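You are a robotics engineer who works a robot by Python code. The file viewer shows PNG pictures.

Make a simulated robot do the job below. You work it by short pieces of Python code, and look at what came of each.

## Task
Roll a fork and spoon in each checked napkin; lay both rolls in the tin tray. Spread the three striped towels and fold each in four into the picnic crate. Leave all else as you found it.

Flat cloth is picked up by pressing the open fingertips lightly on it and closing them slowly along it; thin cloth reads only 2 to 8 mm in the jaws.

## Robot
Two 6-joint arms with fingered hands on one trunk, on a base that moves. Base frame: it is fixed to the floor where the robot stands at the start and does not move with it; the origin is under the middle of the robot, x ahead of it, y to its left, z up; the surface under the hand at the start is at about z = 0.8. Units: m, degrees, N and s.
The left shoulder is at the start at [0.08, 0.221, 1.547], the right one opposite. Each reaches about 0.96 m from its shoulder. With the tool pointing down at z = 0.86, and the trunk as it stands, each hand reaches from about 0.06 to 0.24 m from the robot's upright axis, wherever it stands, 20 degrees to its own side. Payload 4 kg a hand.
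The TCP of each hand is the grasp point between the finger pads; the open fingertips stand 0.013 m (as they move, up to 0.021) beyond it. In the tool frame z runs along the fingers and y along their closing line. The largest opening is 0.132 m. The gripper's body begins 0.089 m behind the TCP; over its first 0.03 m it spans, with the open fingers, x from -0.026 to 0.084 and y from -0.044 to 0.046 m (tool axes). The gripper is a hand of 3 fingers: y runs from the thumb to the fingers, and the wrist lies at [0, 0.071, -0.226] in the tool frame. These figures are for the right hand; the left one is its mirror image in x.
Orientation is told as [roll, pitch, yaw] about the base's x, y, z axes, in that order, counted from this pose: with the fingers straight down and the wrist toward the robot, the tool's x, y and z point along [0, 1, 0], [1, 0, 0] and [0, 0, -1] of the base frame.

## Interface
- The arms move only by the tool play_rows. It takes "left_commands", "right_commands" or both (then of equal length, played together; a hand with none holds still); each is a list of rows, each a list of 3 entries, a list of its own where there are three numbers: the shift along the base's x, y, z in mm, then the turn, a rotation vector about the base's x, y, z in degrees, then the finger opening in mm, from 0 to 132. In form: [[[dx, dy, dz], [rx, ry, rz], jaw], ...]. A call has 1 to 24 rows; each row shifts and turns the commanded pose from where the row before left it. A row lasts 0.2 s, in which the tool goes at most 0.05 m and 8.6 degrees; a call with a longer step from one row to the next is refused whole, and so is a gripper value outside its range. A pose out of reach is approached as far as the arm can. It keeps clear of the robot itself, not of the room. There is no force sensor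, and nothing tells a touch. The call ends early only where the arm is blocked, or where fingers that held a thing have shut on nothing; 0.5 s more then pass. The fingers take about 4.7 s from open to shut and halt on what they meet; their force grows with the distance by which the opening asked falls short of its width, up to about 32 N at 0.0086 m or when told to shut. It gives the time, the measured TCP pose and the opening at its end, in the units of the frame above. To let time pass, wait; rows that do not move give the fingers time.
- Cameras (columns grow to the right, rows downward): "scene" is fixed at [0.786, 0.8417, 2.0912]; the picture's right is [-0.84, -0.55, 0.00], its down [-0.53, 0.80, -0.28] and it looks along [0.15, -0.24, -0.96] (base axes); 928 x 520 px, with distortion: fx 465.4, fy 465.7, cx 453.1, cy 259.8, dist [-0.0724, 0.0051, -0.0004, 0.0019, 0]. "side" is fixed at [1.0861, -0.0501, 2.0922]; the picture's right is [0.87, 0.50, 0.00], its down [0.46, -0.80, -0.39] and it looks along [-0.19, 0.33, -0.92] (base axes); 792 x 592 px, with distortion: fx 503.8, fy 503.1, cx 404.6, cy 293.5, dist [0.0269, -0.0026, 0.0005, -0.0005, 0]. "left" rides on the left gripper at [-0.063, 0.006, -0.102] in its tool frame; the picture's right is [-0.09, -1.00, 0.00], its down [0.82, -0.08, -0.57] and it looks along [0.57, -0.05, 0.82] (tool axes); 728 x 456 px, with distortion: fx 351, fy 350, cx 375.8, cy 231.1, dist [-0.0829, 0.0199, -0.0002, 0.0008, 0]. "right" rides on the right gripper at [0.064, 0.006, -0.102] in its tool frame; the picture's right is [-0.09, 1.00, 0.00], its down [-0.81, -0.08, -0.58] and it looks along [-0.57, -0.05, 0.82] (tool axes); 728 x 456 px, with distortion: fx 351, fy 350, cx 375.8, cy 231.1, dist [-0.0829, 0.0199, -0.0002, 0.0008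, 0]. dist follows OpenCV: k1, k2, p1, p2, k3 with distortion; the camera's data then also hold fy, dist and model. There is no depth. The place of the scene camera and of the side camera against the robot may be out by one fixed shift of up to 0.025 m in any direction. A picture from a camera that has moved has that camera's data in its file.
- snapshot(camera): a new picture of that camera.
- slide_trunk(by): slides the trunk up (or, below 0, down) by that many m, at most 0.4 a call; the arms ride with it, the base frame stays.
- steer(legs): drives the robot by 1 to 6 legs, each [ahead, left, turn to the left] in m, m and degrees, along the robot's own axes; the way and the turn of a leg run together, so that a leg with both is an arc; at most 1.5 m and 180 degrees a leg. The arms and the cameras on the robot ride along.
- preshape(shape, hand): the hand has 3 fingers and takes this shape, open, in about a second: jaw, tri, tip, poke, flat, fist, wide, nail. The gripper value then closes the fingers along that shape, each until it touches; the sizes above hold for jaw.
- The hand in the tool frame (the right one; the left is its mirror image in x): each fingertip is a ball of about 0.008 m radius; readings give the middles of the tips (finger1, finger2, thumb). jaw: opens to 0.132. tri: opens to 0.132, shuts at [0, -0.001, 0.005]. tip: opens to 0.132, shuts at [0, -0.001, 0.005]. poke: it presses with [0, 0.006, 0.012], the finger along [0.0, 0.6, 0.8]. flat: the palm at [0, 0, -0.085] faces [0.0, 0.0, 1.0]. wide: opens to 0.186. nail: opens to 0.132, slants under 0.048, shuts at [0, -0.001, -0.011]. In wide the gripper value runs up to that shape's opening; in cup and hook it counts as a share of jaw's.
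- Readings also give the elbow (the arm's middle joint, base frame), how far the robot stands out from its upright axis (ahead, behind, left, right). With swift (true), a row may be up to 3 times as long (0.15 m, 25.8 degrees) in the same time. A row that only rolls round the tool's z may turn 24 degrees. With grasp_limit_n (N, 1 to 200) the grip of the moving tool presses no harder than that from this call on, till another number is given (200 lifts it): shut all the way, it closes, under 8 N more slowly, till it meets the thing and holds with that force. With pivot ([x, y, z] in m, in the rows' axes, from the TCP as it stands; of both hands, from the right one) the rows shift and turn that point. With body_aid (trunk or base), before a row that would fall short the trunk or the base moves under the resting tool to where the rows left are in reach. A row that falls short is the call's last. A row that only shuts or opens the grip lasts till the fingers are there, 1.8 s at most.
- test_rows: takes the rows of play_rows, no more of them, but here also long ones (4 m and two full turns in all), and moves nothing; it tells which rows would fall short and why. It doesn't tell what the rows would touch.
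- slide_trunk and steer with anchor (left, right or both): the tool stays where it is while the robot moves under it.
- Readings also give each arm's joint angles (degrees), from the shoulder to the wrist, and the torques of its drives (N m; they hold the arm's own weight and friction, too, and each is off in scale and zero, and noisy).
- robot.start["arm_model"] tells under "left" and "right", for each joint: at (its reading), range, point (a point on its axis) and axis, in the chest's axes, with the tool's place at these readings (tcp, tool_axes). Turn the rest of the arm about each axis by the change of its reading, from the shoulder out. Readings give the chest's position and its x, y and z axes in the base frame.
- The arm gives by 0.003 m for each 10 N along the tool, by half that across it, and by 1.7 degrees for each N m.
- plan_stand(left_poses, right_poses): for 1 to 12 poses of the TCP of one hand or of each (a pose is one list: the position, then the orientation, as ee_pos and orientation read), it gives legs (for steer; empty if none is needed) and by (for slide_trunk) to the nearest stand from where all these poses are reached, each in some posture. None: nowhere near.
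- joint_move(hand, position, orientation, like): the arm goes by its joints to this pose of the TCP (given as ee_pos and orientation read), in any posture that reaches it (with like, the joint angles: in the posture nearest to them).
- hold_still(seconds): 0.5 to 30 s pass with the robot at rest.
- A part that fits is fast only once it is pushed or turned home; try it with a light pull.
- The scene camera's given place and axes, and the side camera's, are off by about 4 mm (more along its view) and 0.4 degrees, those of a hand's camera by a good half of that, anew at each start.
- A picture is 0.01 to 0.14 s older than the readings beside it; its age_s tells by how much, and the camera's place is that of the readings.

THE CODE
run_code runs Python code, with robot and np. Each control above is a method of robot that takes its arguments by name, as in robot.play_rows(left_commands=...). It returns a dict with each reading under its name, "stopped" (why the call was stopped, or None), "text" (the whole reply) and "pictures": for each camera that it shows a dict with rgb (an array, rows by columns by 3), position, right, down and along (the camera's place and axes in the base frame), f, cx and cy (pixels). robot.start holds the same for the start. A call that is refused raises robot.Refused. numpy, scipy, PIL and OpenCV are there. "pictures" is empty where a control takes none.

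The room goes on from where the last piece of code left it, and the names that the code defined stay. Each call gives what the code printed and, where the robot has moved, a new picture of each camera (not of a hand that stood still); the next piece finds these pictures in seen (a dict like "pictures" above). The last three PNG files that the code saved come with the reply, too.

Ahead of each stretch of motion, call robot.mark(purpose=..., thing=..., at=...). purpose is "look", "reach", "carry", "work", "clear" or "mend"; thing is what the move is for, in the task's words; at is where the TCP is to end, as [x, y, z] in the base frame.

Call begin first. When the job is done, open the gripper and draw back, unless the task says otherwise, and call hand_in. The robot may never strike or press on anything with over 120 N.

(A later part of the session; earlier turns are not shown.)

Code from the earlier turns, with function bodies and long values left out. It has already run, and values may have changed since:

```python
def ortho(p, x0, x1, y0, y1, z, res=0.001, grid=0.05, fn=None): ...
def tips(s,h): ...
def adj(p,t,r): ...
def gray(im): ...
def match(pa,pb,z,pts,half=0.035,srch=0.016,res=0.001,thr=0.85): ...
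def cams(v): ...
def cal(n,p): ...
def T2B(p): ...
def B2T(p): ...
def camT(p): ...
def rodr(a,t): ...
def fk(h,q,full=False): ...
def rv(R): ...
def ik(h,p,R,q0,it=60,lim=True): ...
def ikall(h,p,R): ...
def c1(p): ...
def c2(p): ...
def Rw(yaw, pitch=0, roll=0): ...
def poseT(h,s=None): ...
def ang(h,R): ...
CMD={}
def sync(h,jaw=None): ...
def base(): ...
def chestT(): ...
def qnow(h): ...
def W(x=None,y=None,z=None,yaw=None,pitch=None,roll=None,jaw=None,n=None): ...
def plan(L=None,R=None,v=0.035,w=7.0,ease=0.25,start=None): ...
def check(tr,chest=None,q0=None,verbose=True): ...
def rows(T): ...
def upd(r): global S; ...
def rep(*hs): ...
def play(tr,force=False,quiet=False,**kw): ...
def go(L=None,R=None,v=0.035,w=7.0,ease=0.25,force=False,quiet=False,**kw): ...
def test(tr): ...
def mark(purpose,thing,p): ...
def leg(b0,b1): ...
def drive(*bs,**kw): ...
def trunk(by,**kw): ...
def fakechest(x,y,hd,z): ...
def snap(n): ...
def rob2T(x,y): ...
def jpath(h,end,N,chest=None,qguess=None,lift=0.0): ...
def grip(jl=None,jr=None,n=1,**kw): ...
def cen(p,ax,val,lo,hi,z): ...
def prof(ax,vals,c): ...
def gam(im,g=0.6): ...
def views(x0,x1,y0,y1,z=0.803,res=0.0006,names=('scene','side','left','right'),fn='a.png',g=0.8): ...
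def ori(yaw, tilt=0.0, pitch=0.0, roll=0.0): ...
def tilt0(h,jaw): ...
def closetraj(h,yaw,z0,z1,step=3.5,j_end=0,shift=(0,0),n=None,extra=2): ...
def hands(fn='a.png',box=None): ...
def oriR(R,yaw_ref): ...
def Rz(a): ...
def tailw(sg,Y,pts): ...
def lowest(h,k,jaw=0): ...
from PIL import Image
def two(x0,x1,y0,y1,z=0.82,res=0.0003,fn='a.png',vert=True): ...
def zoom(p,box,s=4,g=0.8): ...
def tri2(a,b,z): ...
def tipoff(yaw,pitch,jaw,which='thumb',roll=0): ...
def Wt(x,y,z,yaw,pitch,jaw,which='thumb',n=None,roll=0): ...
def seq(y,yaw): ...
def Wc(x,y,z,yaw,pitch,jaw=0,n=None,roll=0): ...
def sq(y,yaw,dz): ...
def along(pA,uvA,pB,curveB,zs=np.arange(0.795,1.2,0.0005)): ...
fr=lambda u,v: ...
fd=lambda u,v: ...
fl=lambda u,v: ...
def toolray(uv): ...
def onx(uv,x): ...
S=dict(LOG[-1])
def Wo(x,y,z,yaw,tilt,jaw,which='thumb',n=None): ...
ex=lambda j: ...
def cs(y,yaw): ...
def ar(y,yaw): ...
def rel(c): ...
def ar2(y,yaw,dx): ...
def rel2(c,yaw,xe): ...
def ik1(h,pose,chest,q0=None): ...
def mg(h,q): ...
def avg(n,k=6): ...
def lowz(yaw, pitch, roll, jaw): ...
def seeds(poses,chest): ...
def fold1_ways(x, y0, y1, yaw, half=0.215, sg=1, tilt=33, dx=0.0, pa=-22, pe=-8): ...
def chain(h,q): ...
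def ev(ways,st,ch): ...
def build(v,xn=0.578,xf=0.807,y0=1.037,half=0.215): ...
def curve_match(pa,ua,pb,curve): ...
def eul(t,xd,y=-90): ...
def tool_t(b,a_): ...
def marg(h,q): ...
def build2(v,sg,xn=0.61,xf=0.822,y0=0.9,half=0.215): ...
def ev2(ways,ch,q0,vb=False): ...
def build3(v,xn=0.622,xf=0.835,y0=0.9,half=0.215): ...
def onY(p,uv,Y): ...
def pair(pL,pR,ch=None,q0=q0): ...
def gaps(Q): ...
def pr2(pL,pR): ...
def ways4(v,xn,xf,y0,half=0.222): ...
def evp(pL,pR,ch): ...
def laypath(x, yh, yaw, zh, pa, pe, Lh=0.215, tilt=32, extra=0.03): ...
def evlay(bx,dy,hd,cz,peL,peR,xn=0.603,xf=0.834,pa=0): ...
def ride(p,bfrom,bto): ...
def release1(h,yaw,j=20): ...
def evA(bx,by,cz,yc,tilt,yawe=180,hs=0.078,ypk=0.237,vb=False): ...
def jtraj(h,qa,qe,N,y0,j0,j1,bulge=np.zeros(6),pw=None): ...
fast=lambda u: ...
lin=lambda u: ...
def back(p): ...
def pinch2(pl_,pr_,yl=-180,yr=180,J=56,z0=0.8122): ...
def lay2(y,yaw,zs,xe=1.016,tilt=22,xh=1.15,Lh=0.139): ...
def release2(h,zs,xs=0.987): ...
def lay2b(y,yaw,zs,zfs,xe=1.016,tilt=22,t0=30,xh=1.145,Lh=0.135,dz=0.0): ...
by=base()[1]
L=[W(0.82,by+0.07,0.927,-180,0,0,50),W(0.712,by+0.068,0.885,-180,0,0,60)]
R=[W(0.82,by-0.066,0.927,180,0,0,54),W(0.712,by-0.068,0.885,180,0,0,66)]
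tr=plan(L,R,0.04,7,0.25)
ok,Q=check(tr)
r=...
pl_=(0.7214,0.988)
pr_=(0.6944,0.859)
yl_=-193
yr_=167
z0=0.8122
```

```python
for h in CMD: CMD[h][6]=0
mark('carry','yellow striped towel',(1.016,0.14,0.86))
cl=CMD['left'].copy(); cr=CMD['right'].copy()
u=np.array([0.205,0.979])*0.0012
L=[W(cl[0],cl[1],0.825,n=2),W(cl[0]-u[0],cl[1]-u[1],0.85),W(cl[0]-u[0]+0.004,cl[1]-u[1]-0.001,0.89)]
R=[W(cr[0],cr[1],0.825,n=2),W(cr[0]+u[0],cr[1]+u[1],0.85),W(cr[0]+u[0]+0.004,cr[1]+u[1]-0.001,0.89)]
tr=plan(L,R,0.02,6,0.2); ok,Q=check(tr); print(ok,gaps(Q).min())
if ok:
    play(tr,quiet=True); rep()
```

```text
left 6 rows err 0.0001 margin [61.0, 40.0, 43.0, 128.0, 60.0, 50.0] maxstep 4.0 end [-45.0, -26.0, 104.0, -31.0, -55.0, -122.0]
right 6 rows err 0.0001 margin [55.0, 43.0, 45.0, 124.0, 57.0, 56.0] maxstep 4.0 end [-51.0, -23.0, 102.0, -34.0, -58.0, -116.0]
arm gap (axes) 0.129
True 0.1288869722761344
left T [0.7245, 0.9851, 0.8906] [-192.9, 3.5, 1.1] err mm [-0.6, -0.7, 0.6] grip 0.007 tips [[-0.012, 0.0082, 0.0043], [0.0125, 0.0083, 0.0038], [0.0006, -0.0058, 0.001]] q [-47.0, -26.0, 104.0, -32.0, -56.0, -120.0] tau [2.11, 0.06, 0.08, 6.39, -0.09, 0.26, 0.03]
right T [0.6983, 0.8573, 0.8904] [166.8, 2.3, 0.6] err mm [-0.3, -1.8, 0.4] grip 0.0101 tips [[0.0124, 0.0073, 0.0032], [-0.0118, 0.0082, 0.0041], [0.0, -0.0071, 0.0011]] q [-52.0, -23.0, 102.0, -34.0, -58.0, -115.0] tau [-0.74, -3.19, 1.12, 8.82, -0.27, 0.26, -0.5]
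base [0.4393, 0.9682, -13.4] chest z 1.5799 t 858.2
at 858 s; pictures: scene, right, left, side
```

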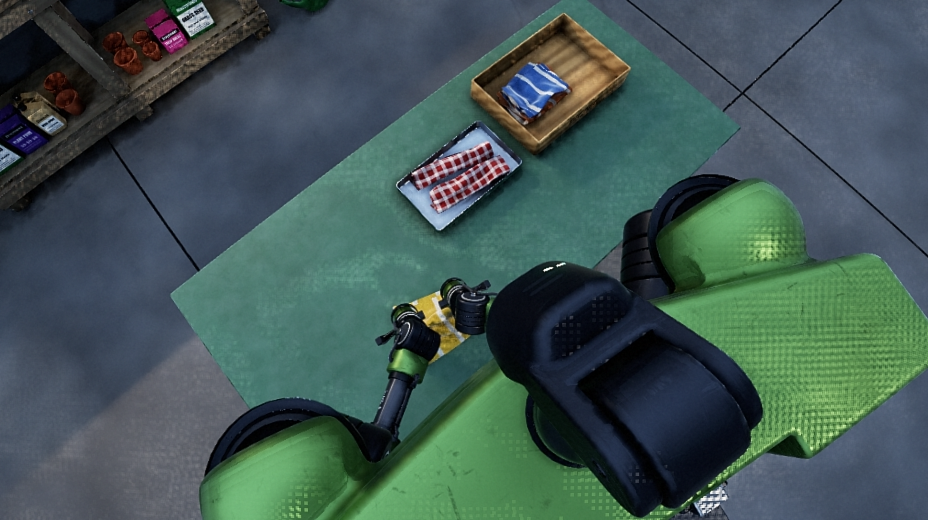

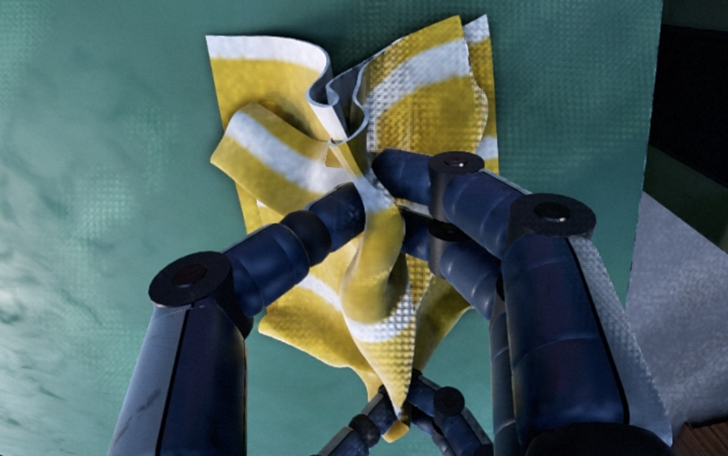

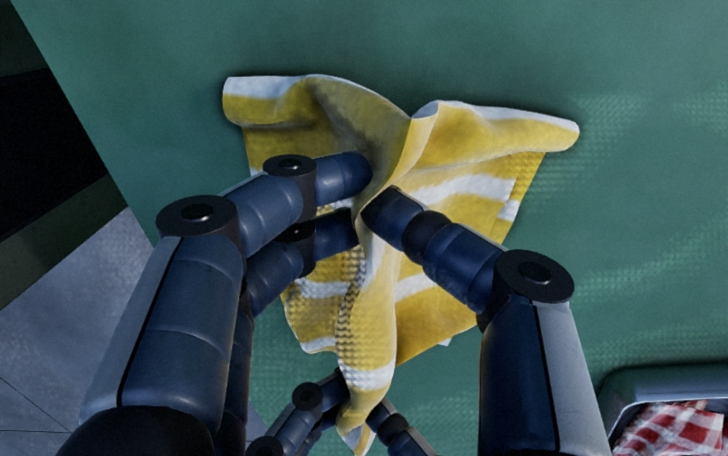

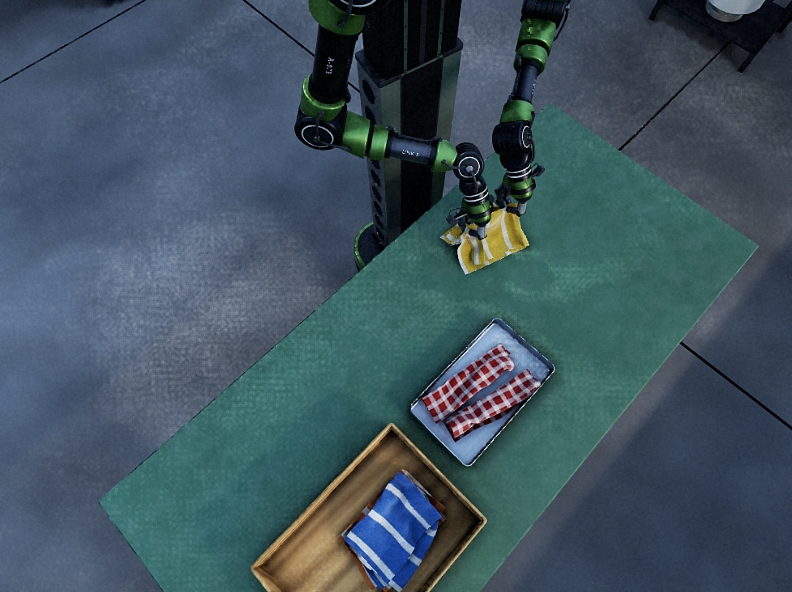

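```python
b=base(); c_,s_=np.cos(np.radians(b[2])),np.sin(np.radians(b[2]))
def rel(a,l): return (b[0]+a*c_-l*s_, b[1]+a*s_+l*c_)
d=np.linalg.norm(CMD['left'][:2]-CMD['right'][:2]); print(d)
L=[W(*rel(0.285,0.079),0.96),W(*rel(0.37,0.058),1.05)]
R=[W(*rel(0.287,0.079-d),0.96),W(*rel(0.37,0.058-d),1.05)]
tr=plan(L,R,0.03,6,0.2); ok,Q=check(tr); print(ok,gaps(Q).min())
if ok:
    play(tr,quiet=True); rep()
    if min(S['left_grip_width'],S['right_grip_width'])>0.0058:
        r=drive((0.44,0.195,0)); print(r['stopped'])
        for h in CMD: CMD[h][6]=0
        rep()
        Image.fromarray(np.hstack([zoom(snap('left'),(220,0,520,400),3,0.8),zoom(snap('right'),(220,0,520,400),3,0.8)])).save('b.png')
```

```text
0.12939473669419485
left 8 rows err 0.0000 margin [62.0, 39.0, 25.0, 134.0, 36.0, 26.0] maxstep 5.0 end [-35.0, -13.0, 122.0, -20.0, -79.0, -146.0]
right 8 rows err 0.0000 margin [56.0, 42.0, 23.0, 130.0, 39.0, 24.0] maxstep 5.0 end [-32.0, -16.0, 124.0, -20.0, -76.0, -148.0]
arm gap (axes) 0.129
True 0.12932219187253186
left T [0.8119, 0.938, 1.0506] [-193.1, 3.7, 1.1] err mm [-0.8, -0.9, 0.6] grip 0.007 tips [[-0.012, 0.0082, 0.0043], [0.0125, 0.0083, 0.0038], [0.0006, -0.0058, 0.001]] q [-36.0, -13.0, 122.0, -21.0, -79.0, -145.0] tau [2.14, 4.53, -0.28, 6.1, -0.05, 0.56, 0.11]
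right T [0.7825, 0.8109, 1.0505] [166.8, 2.3, 0.6] err mm [-0.2, -2.1, 0.5] grip 0.0101 tips [[0.0124, 0.0073, 0.0032], [-0.0118, 0.0082, 0.0041], [0.0, -0.0071, 0.0011]] q [-32.0, -16.0, 124.0, -20.0, -76.0, -148.0] tau [-0.91, -1.88, 2.04, 9.68, -0.19, 0.46, -0.35]
base [0.4393, 0.9682, -13.4] chest z 1.58 t 860.8
None
left T [0.8052, 0.2206, 1.0505] [-180.3, 3.8, 0.2] err mm [0.0, 0.0, 0.0] grip 0.0066 tips [[-0.0121, 0.007, 0.0041], [0.0125, 0.0083, 0.0038], [0.0006, -0.0058, 0.001]] q [-36.0, -13.0, 122.0, -21.0, -79.0, -145.0] tau [2.23, 4.39, 0.72, 6.3, 0.03, 0.51, 0.07]
right T [0.8043, 0.09, 1.0506] [179.5, 2.4, 0.1] err mm [0.0, 0.0, 0.0] grip 0.0101 tips [[0.0124, 0.0073, 0.0032], [-0.0118, 0.0082, 0.0041], [0.0, -0.0071, 0.0011]] q [-32.0, -17.0, 124.0, -20.0, -76.0, -148.0] tau [0.12, -1.58, 0.61, 9.87, -0.32, 0.35, -0.35]
base [0.438, 0.1729, -0.5] chest z 1.58 t 865.8
at 866 s; pictures: scene, right, left, side, b.png
```

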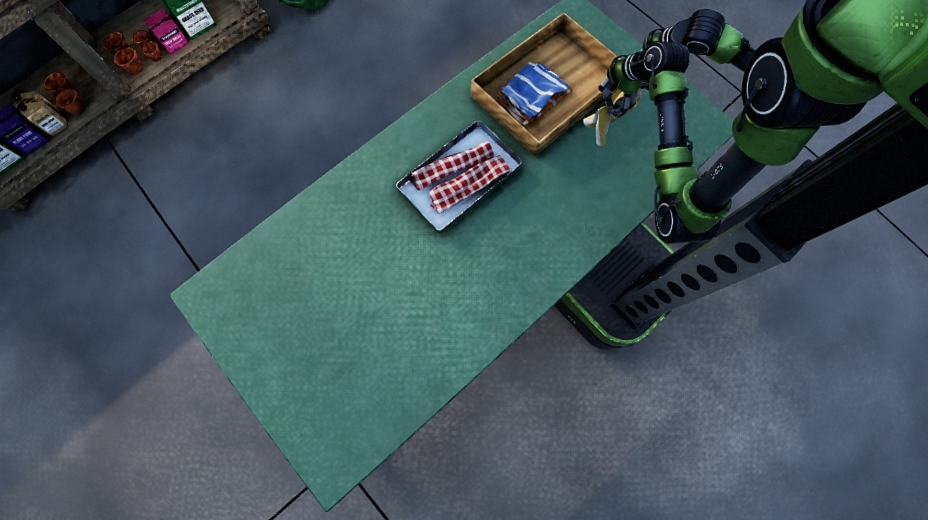

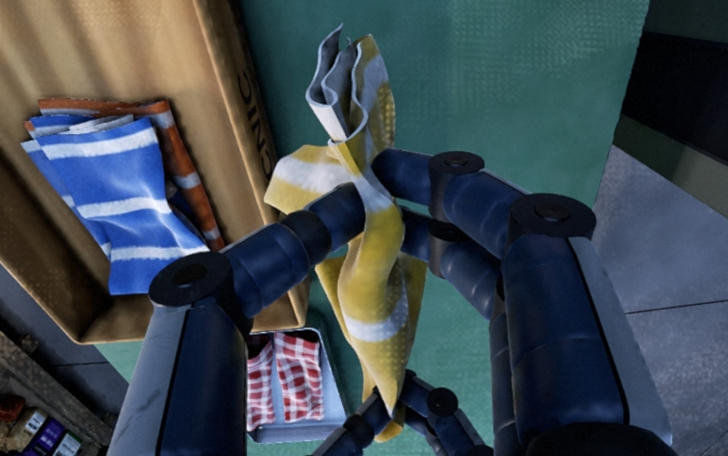

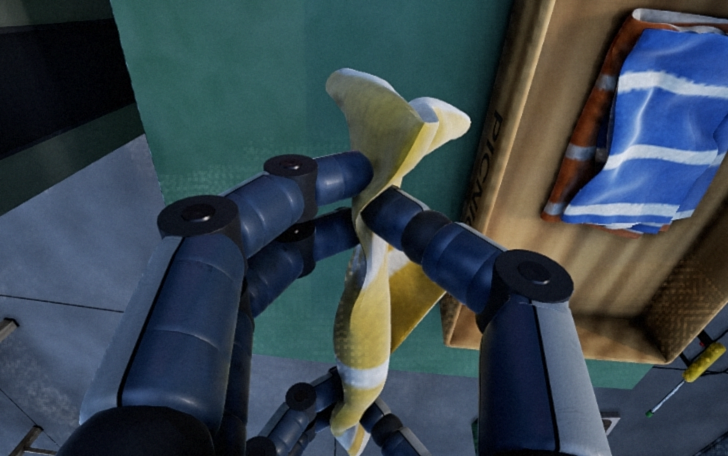

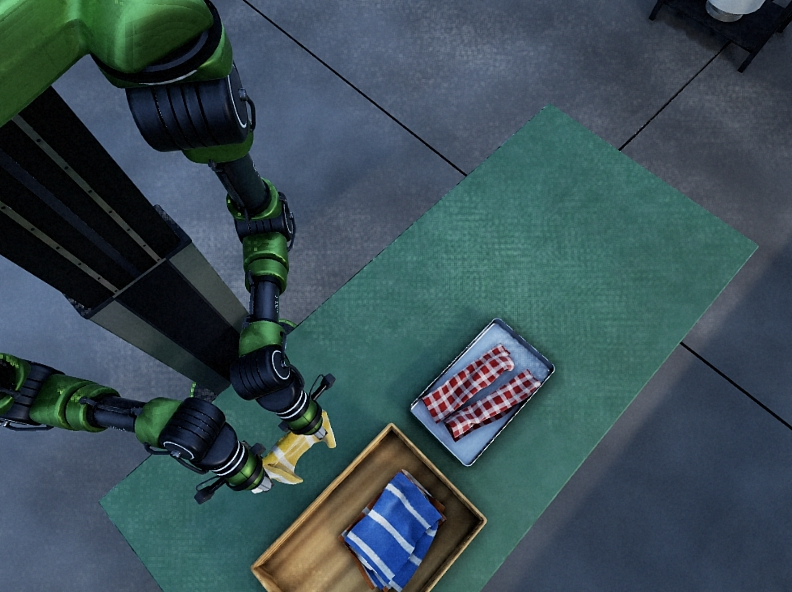

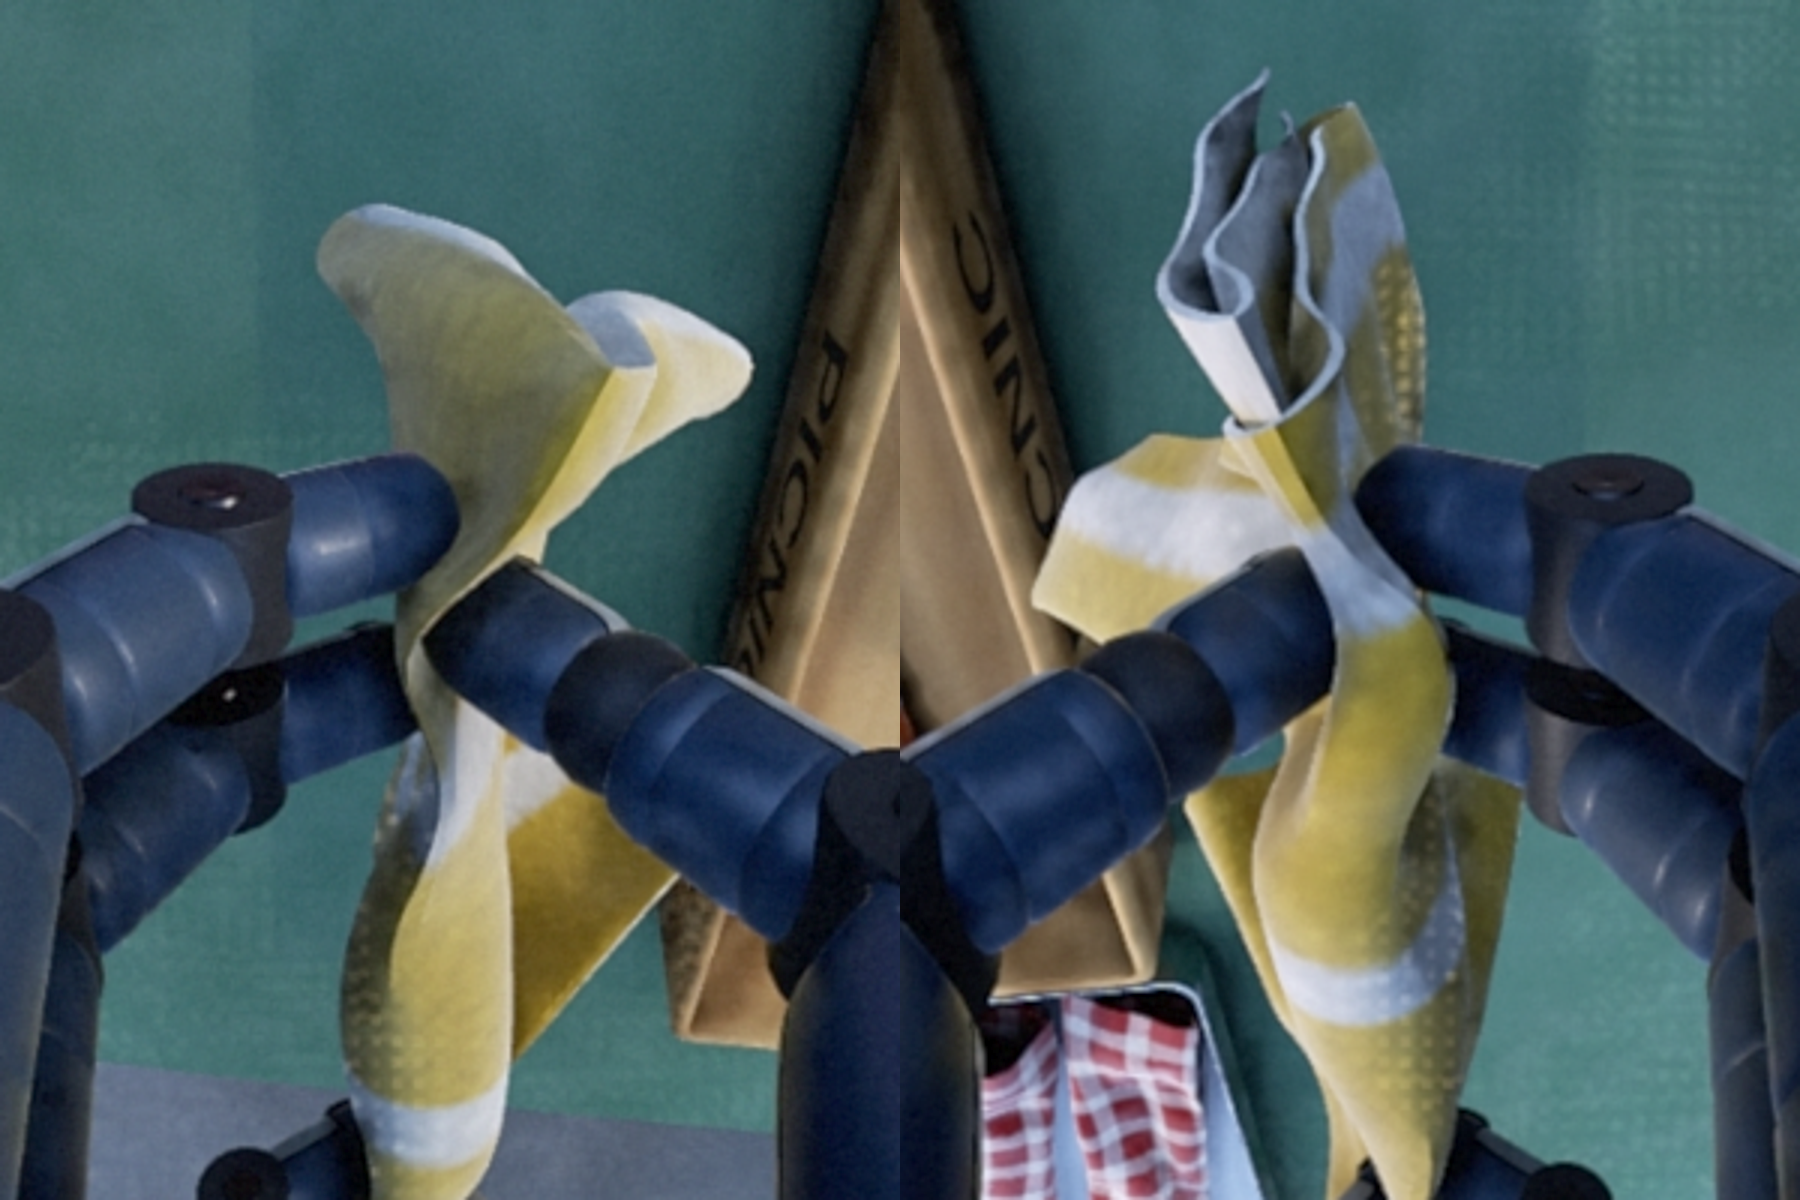

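```python
mark('carry','yellow striped towel',(1.02,0.148,0.855))
LL=lay2b(0.213,-180,0.832,0.838,xe=1.02,tilt=22,t0=31,xh=1.14,Lh=0.132)
RR=lay2b(0.084,180,0.824,0.826,xe=1.02,tilt=22,t0=29,xh=1.14,Lh=0.136)
tr=plan(LL,RR,0.03,6,0.2); ok,Q=check(tr); print(ok,gaps(Q).min())
for w1,w2 in zip(LL,RR): print(np.round(np.array(w1['v'][:5],float),3),np.round(np.array(w2['v'][:5],float),3))
tr1=plan(LL[:3],RR[:3],0.03,6,0.2); ok1,Q=check(tr1)
if ok and ok1:
    play(tr1,quiet=True); rep()
    Image.fromarray(np.hstack([zoom(snap('left'),(220,0,520,400),3,0.7),zoom(snap('right'),(220,0,520,400),3,0.7)])).save('b.png')
    two(1.0,1.3,-0.05,0.33,0.87,0.00045,'a.png',False)
```

```text
left 23 rows err 0.0001 margin [71.0, 53.0, 25.0, 82.0, 36.0, 18.0] maxstep 20.0 end [-26.0, 9.0, 57.0, -74.0, -24.0, -94.0]
right 23 rows err 0.0001 margin [75.0, 50.0, 23.0, 86.0, 39.0, 12.0] maxstep 20.0 end [-21.0, 8.0, 56.0, -78.0, -19.0, -92.0]
arm gap (axes) 0.129
True 0.1289997827829161
[   0.98     0.213    1.05  -180.      -4.   ] [ 9.80e-01  8.40e-02  1.05e+00  1.80e+02 -4.00e+00]
[   1.11     0.213    1.025 -180.     -16.   ] [ 1.110e+00  8.400e-02  1.025e+00  1.800e+02 -1.600e+01]
[   1.14     0.213    0.988 -180.     -28.   ] [ 1.14e+00  8.40e-02  9.84e-01  1.80e+02 -2.60e+01]
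[   1.128    0.213    0.954 -180.     -31.   ] [ 1.128e+00  8.400e-02  9.500e-01  1.800e+02 -2.900e+01]
[   1.09     0.213    0.932 -180.     -31.   ] [ 1.09e+00  8.40e-02  9.28e-01  1.80e+02 -2.90e+01]
[   1.06     0.213    0.894 -180.     -26.5  ] [ 1.06e+00  8.40e-02  8.90e-01  1.80e+02 -2.55e+01]
[   1.027    0.213    0.871 -180.     -22.   ] [ 1.027e+00  8.400e-02  8.590e-01  1.800e+02 -2.200e+01]
[   1.02     0.213    0.862 -180.     -22.   ] [ 1.02e+00  8.40e-02  8.50e-01  1.80e+02 -2.20e+01]
left 14 rows err 0.0001 margin [71.0, 53.0, 25.0, 111.0, 36.0, 18.0] maxstep 14.0 end [-21.0, 19.0, 64.0, -53.0, -25.0, -122.0]
right 14 rows err 0.0001 margin [75.0, 50.0, 23.0, 123.0, 39.0, 12.0] maxstep 10.0 end [-17.0, 18.0, 65.0, -41.0, -23.0, -135.0]
arm gap (axes) 0.129
left T [1.1399, 0.2116, 0.9884] [-180.1, -28.1, 0.2] err mm [-0.1, -1.4, 0.4] grip 0.0062 tips [[-0.0121, 0.007, 0.0041], [0.0125, 0.0083, 0.0038], [0.0006, -0.0058, 0.001]] q [-21.0, 17.0, 66.0, -52.0, -26.0, -122.0] tau [0.94, 14.07, 0.48, 7.32, -0.09, 0.5, 0.02]
right T [1.1407, 0.083, 0.9833] [180.2, -25.9, 0.2] err mm [0.7, -1.0, -0.7] grip 0.0101 tips [[0.0124, 0.0073, 0.0032], [-0.0118, 0.0082, 0.0041], [0.0, -0.0071, 0.0011]] q [-17.0, 16.0, 67.0, -39.0, -24.0, -136.0] tau [-1.22, 6.8, 1.08, 9.85, -0.11, 0.65, -0.38]
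base [0.438, 0.1728, -0.5] chest z 1.58 t 869.9
at 870 s; pictures: scene, right, left, side, b.png, a.png
```

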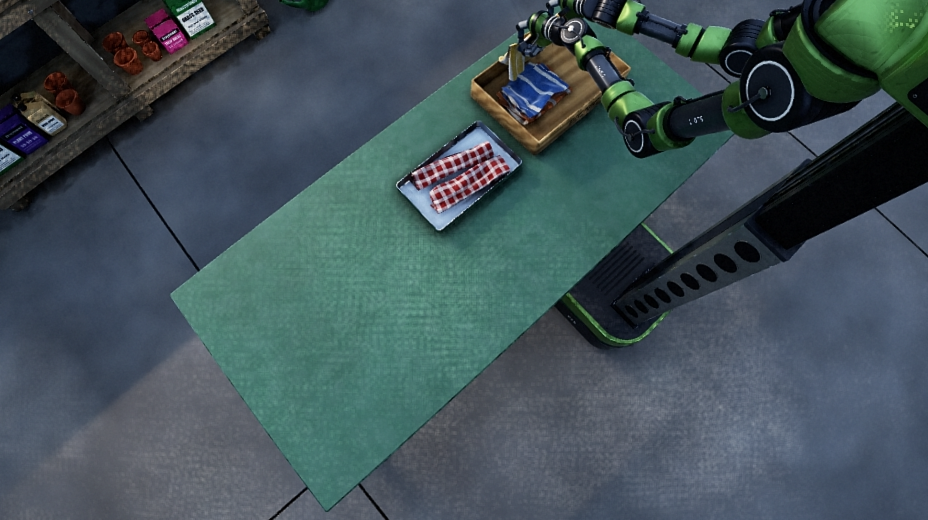

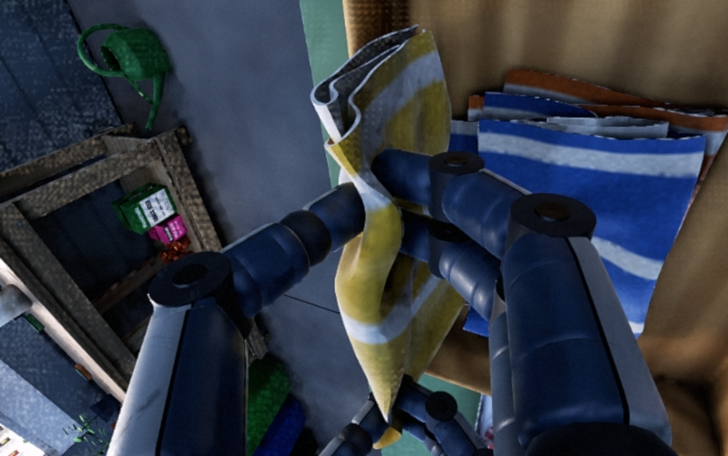

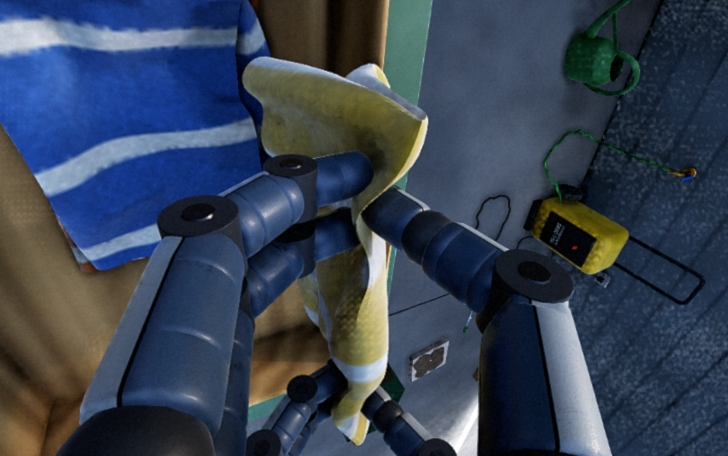

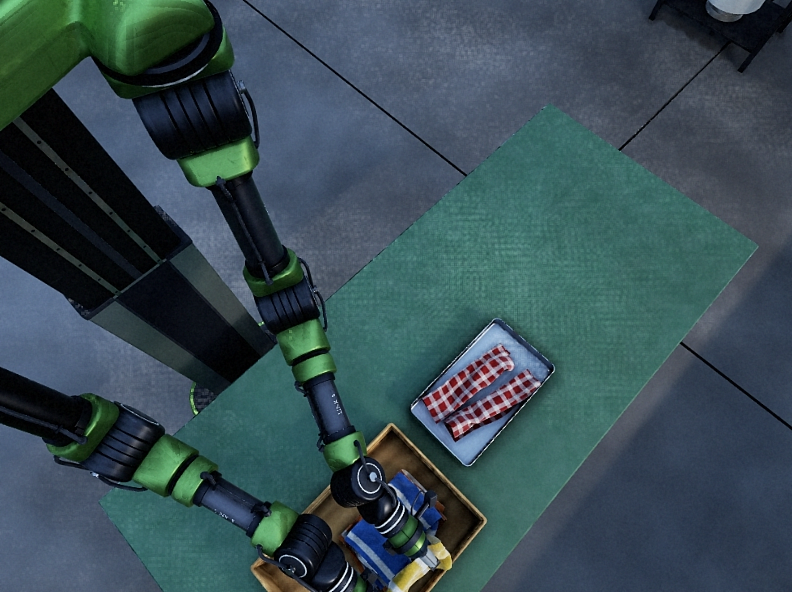

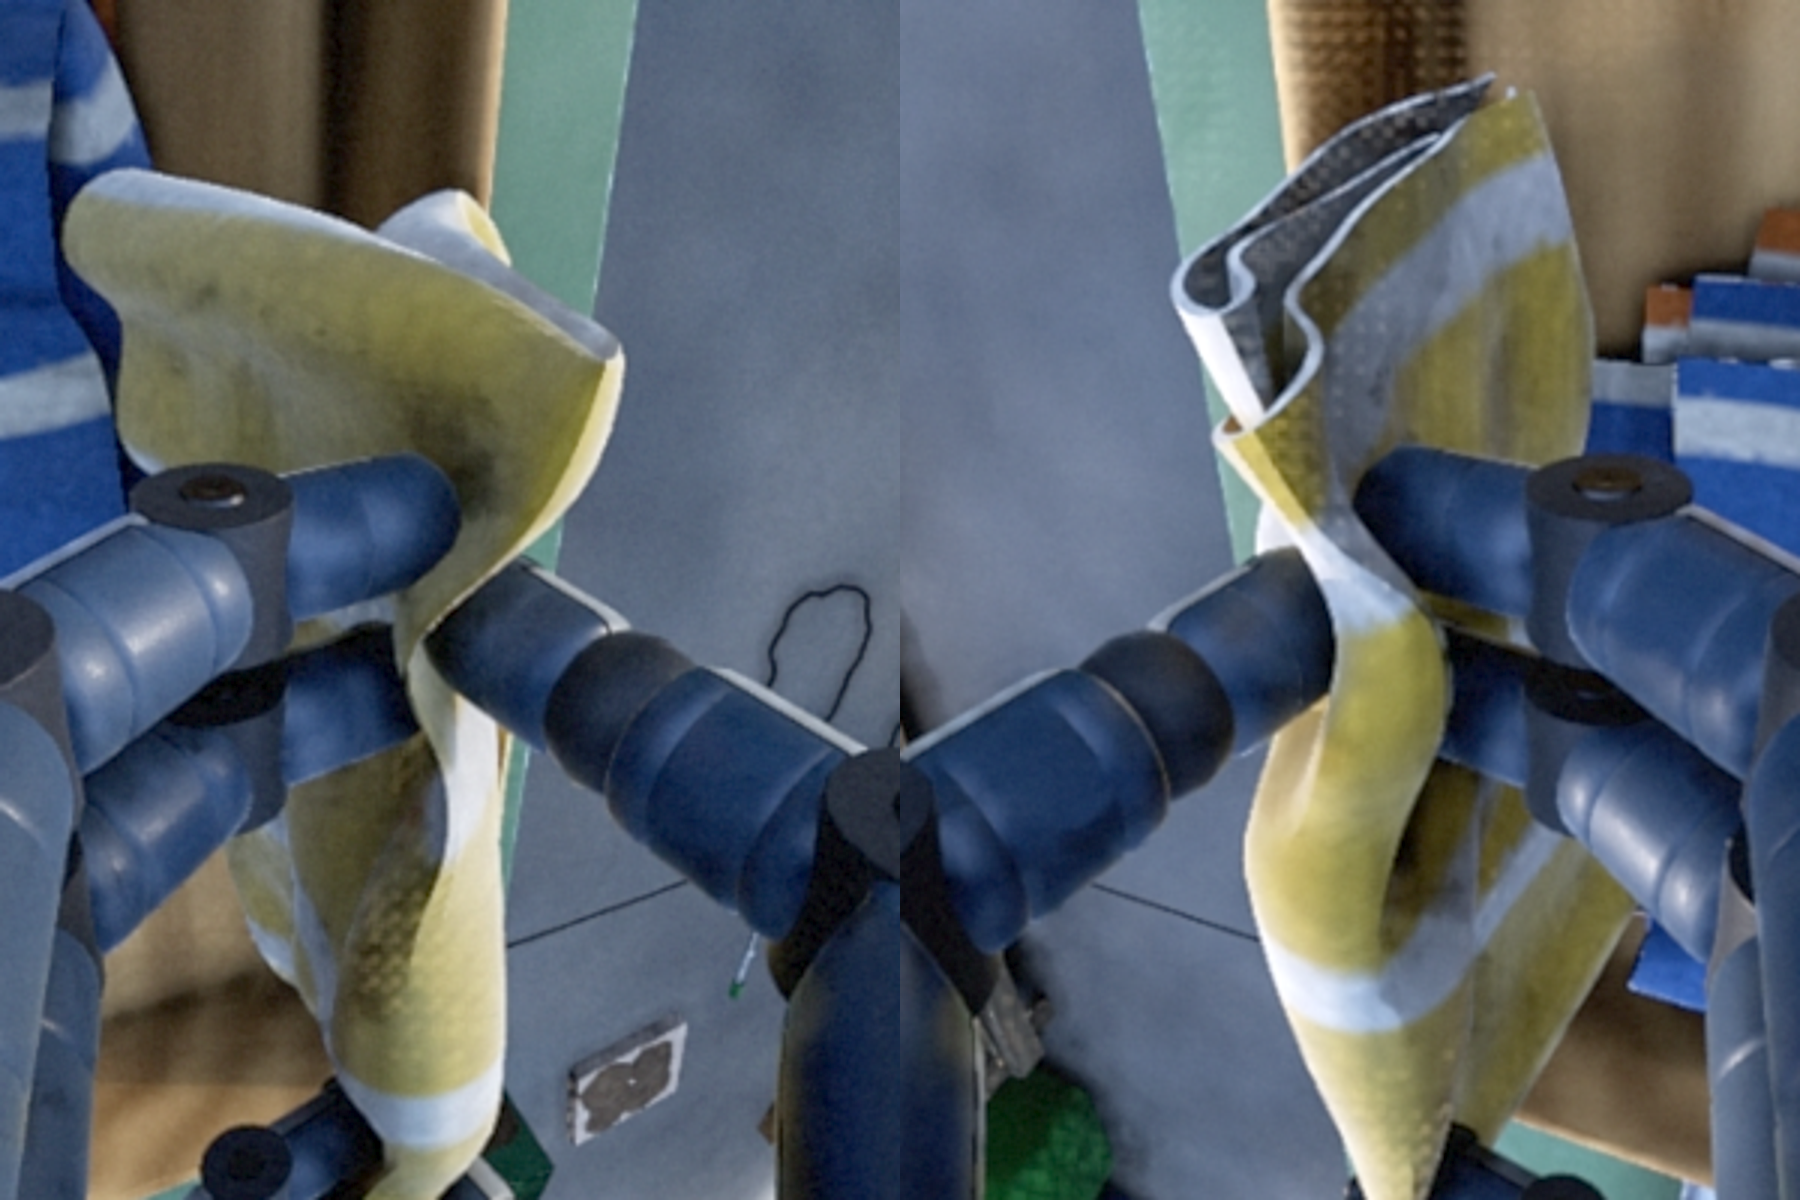

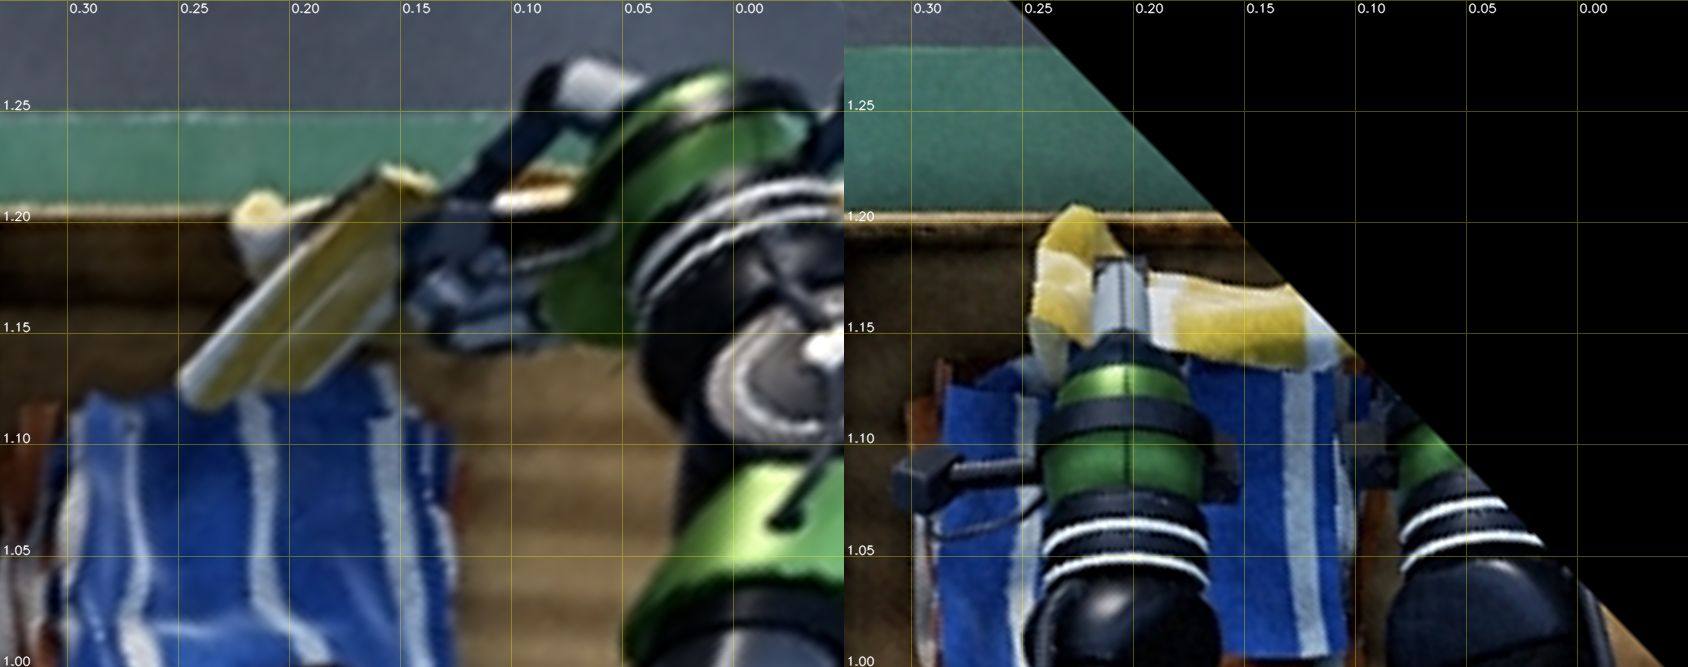

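```python
L=[W(1.138,0.213,0.964,-180,-32,0),W(1.11,0.213,0.954,-180,-33,0),W(1.078,0.213,0.941,-180,-33,0)]
R=[W(1.138,0.084,0.956,180,-30,0),W(1.11,0.084,0.939,180,-31,0),W(1.078,0.084,0.922,180,-31,0)]
tr=plan(L,R,0.024,6,0.2); ok,Q=check(tr); print(ok,gaps(Q).min())
if ok:
    play(tr,quiet=True); rep()
    Image.fromarray(np.hstack([zoom(snap('left'),(220,0,520,400),3,0.7),zoom(snap('right'),(220,0,520,400),3,0.7)])).save('b.png')
    two(0.95,1.25,-0.03,0.33,0.84,0.00045,'a.png',False)
```

```text
left 5 rows err 0.0001 margin [82.0, 75.0, 57.0, 83.0, 90.0, 50.0] maxstep 18.0 end [-25.0, 9.0, 66.0, -81.0, -24.0, -92.0]
right 5 rows err 0.0000 margin [87.0, 75.0, 57.0, 83.0, 92.0, 37.0] maxstep 19.0 end [-20.0, 9.0, 64.0, -81.0, -19.0, -93.0]
arm gap (axes) 0.129
True 0.12909779040383196
left T [1.0777, 0.2113, 0.9413] [-179.9, -33.0, 0.2] err mm [-0.3, -1.7, 0.3] grip 0.0062 tips [[-0.0121, 0.007, 0.0041], [0.0125, 0.0083, 0.0038], [0.0006, -0.0058, 0.001]] q [-25.0, 8.0, 67.0, -81.0, -25.0, -92.0] tau [1.81, 11.71, 0.06, 6.14, -0.26, 0.24, 0.14]
right T [1.078, 0.0828, 0.9209] [179.9, -30.9, -0.1] err mm [-0.0, -1.2, -1.1] grip 0.0097 tips [[0.0124, 0.0073, 0.0032], [-0.0118, 0.0082, 0.0041], [0.0, -0.0071, 0.0011]] q [-20.0, 8.0, 65.0, -80.0, -19.0, -94.0] tau [-0.64, 4.85, 1.31, 9.18, -0.21, 0.19, -0.45]
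base [0.438, 0.1728, -0.5] chest z 1.58 t 872.0
at 872 s; pictures: scene, right, left, side, b.png, a.png
```

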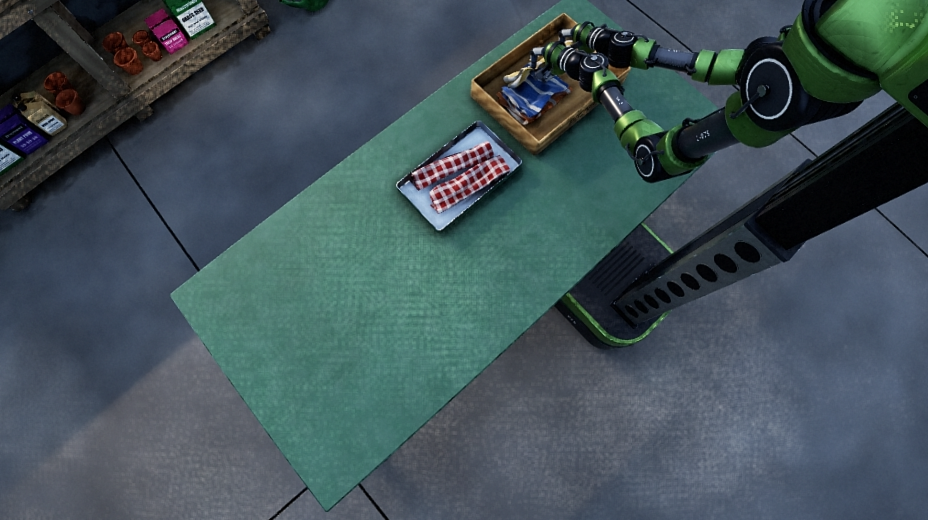

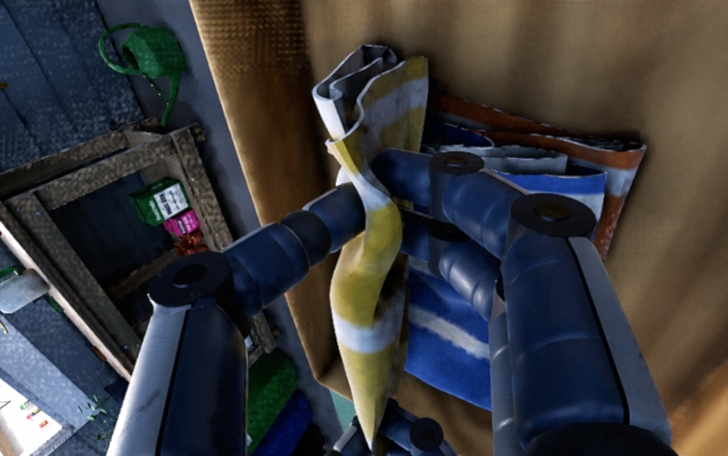

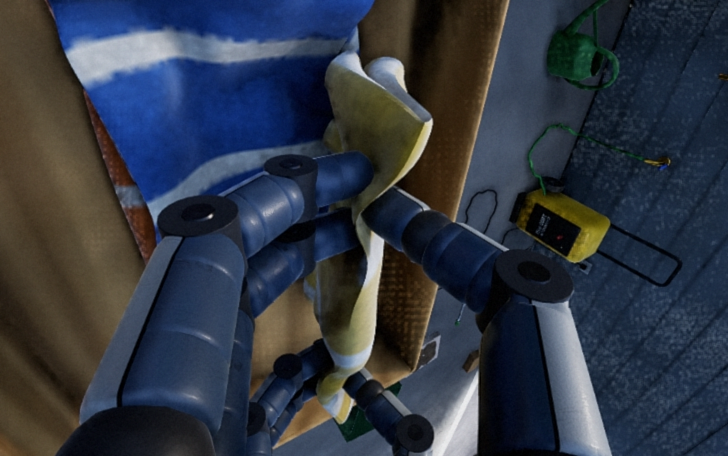

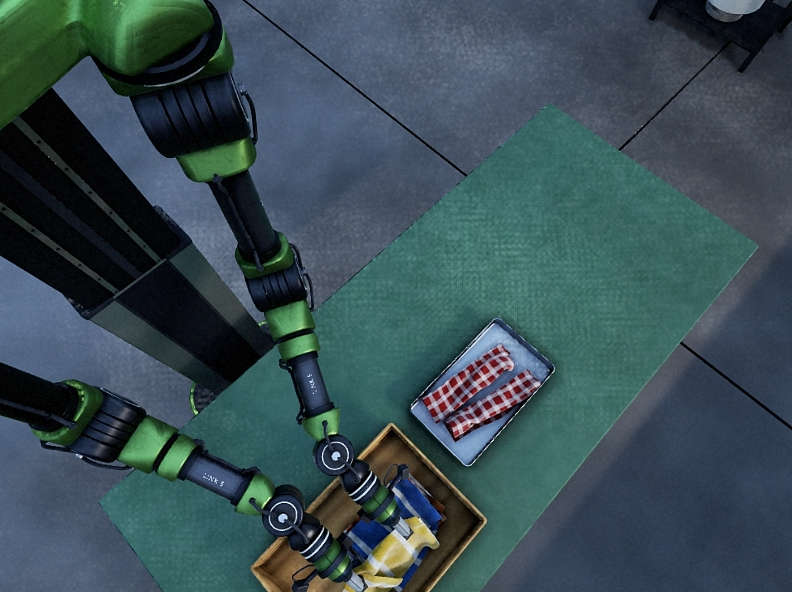

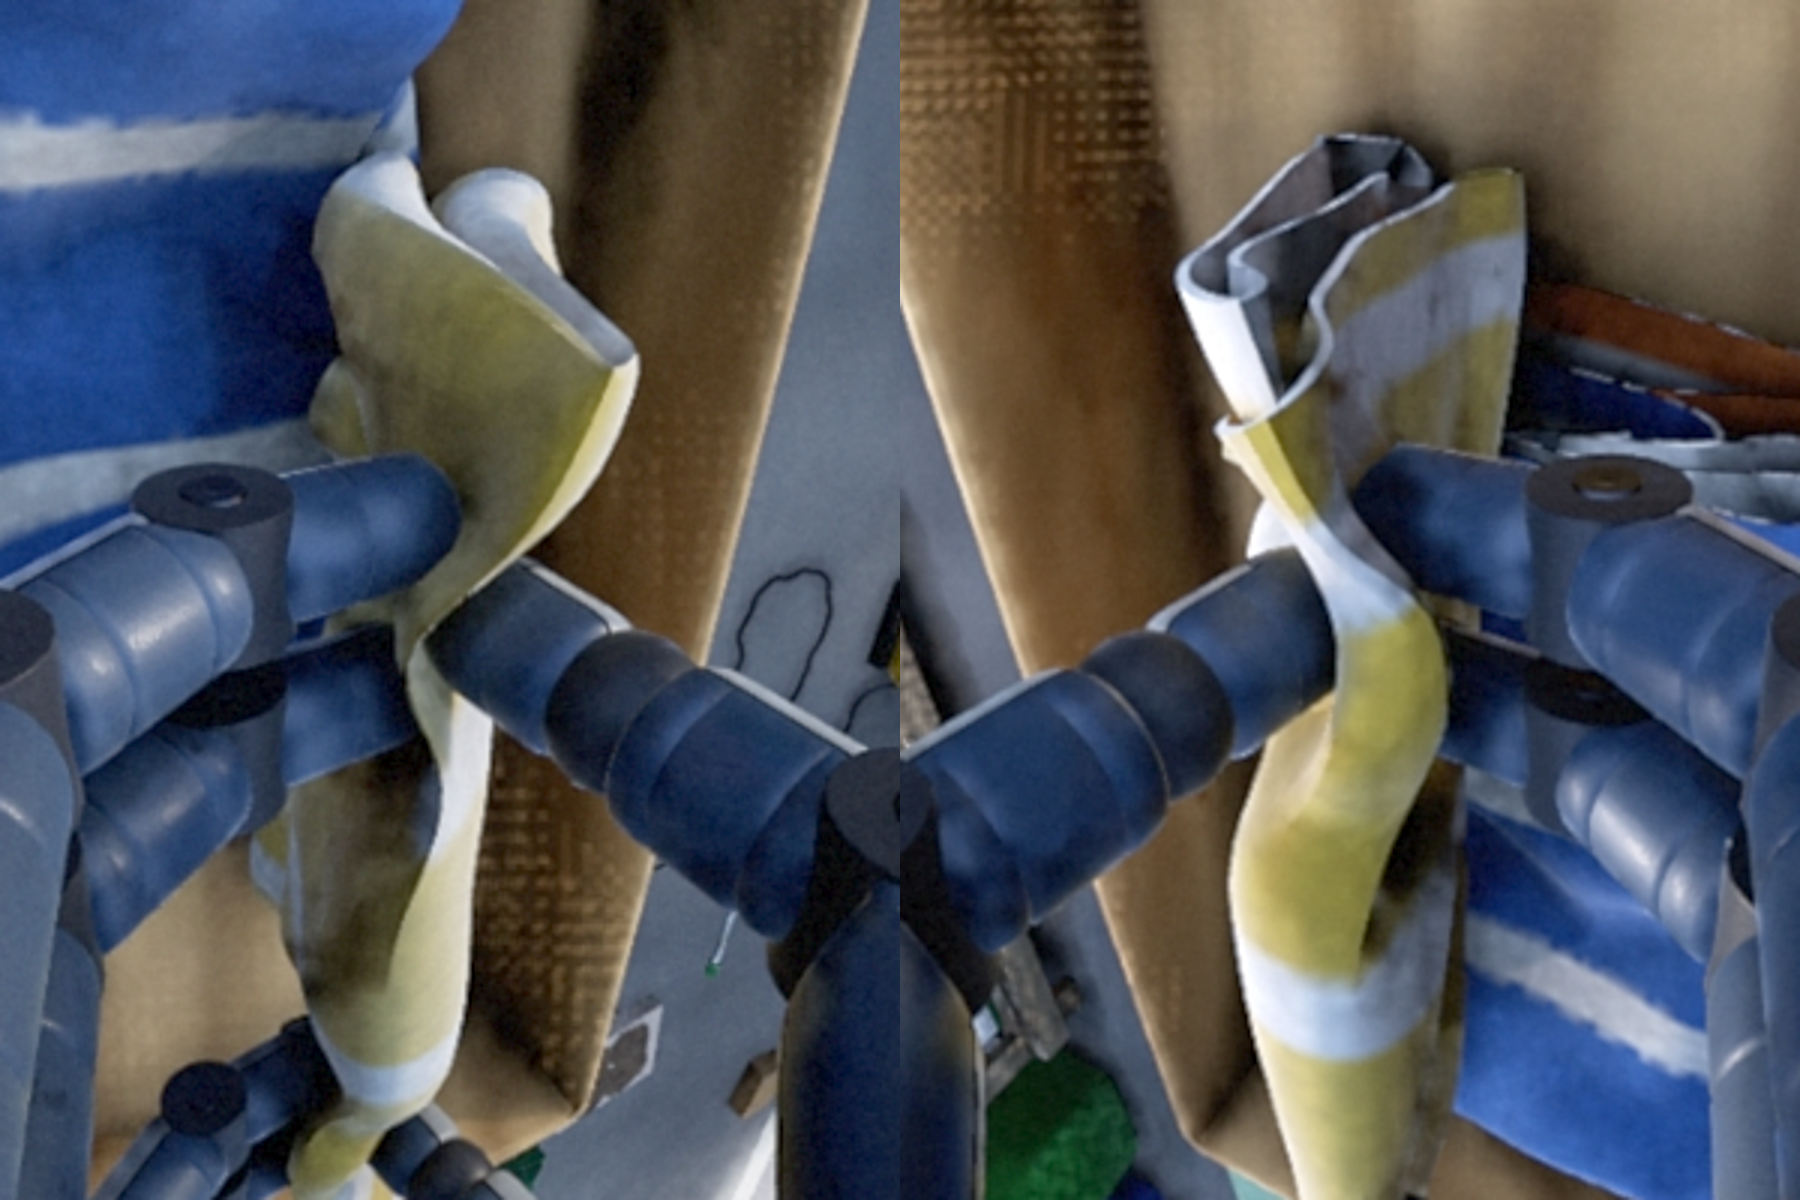

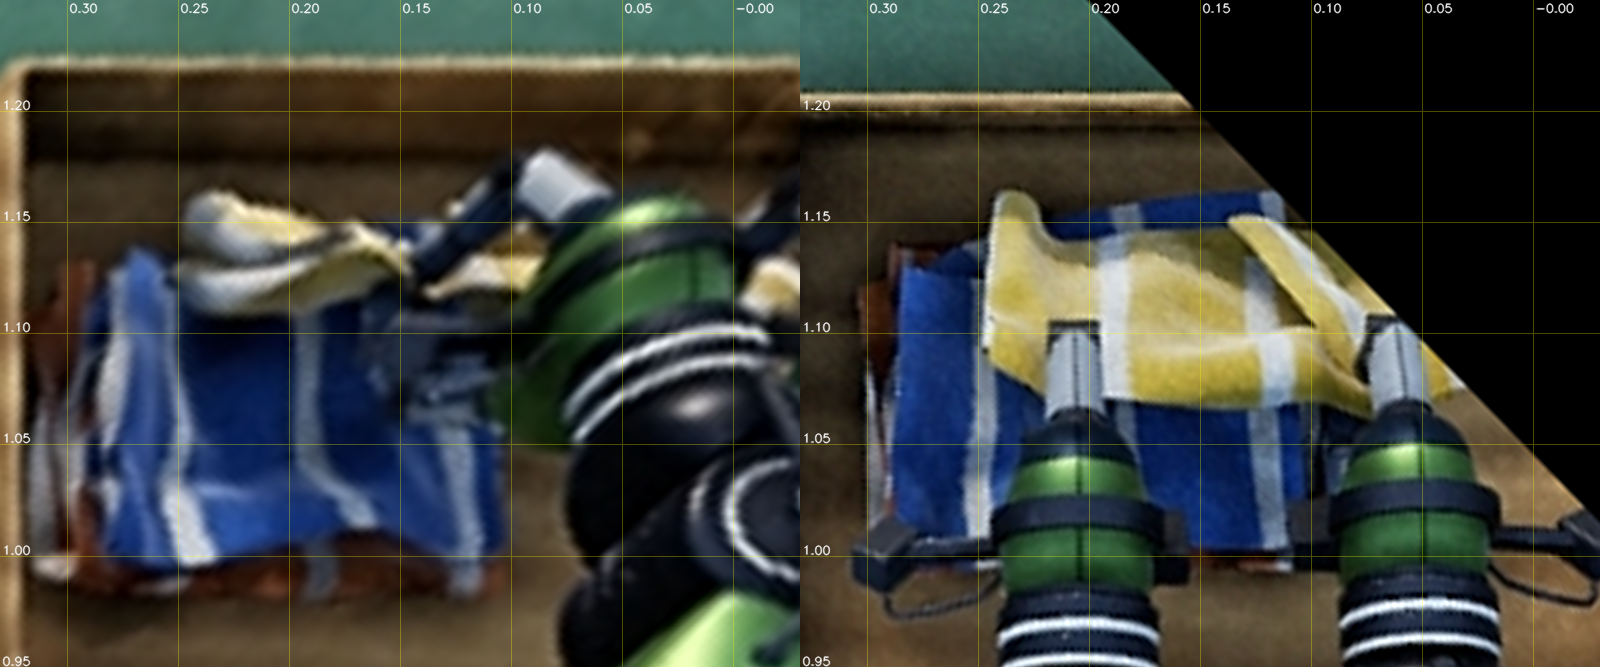

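```python
p=snap('right')
Image.fromarray(np.asarray(zoom(p,(300,20,470,180),6,0.55))).save('b.png')
Image.fromarray(np.asarray(gam(ortho(p,1.04,1.2,0.0,0.16,0.808,0.0002,0.02),0.55))).save('a.png')
Image.fromarray(np.asarray(zoom(snap('side'),(330,500,460,592),8,0.7))).save('c.png')
```

```text
at 872 s; pictures: b.png, a.png, c.png
```

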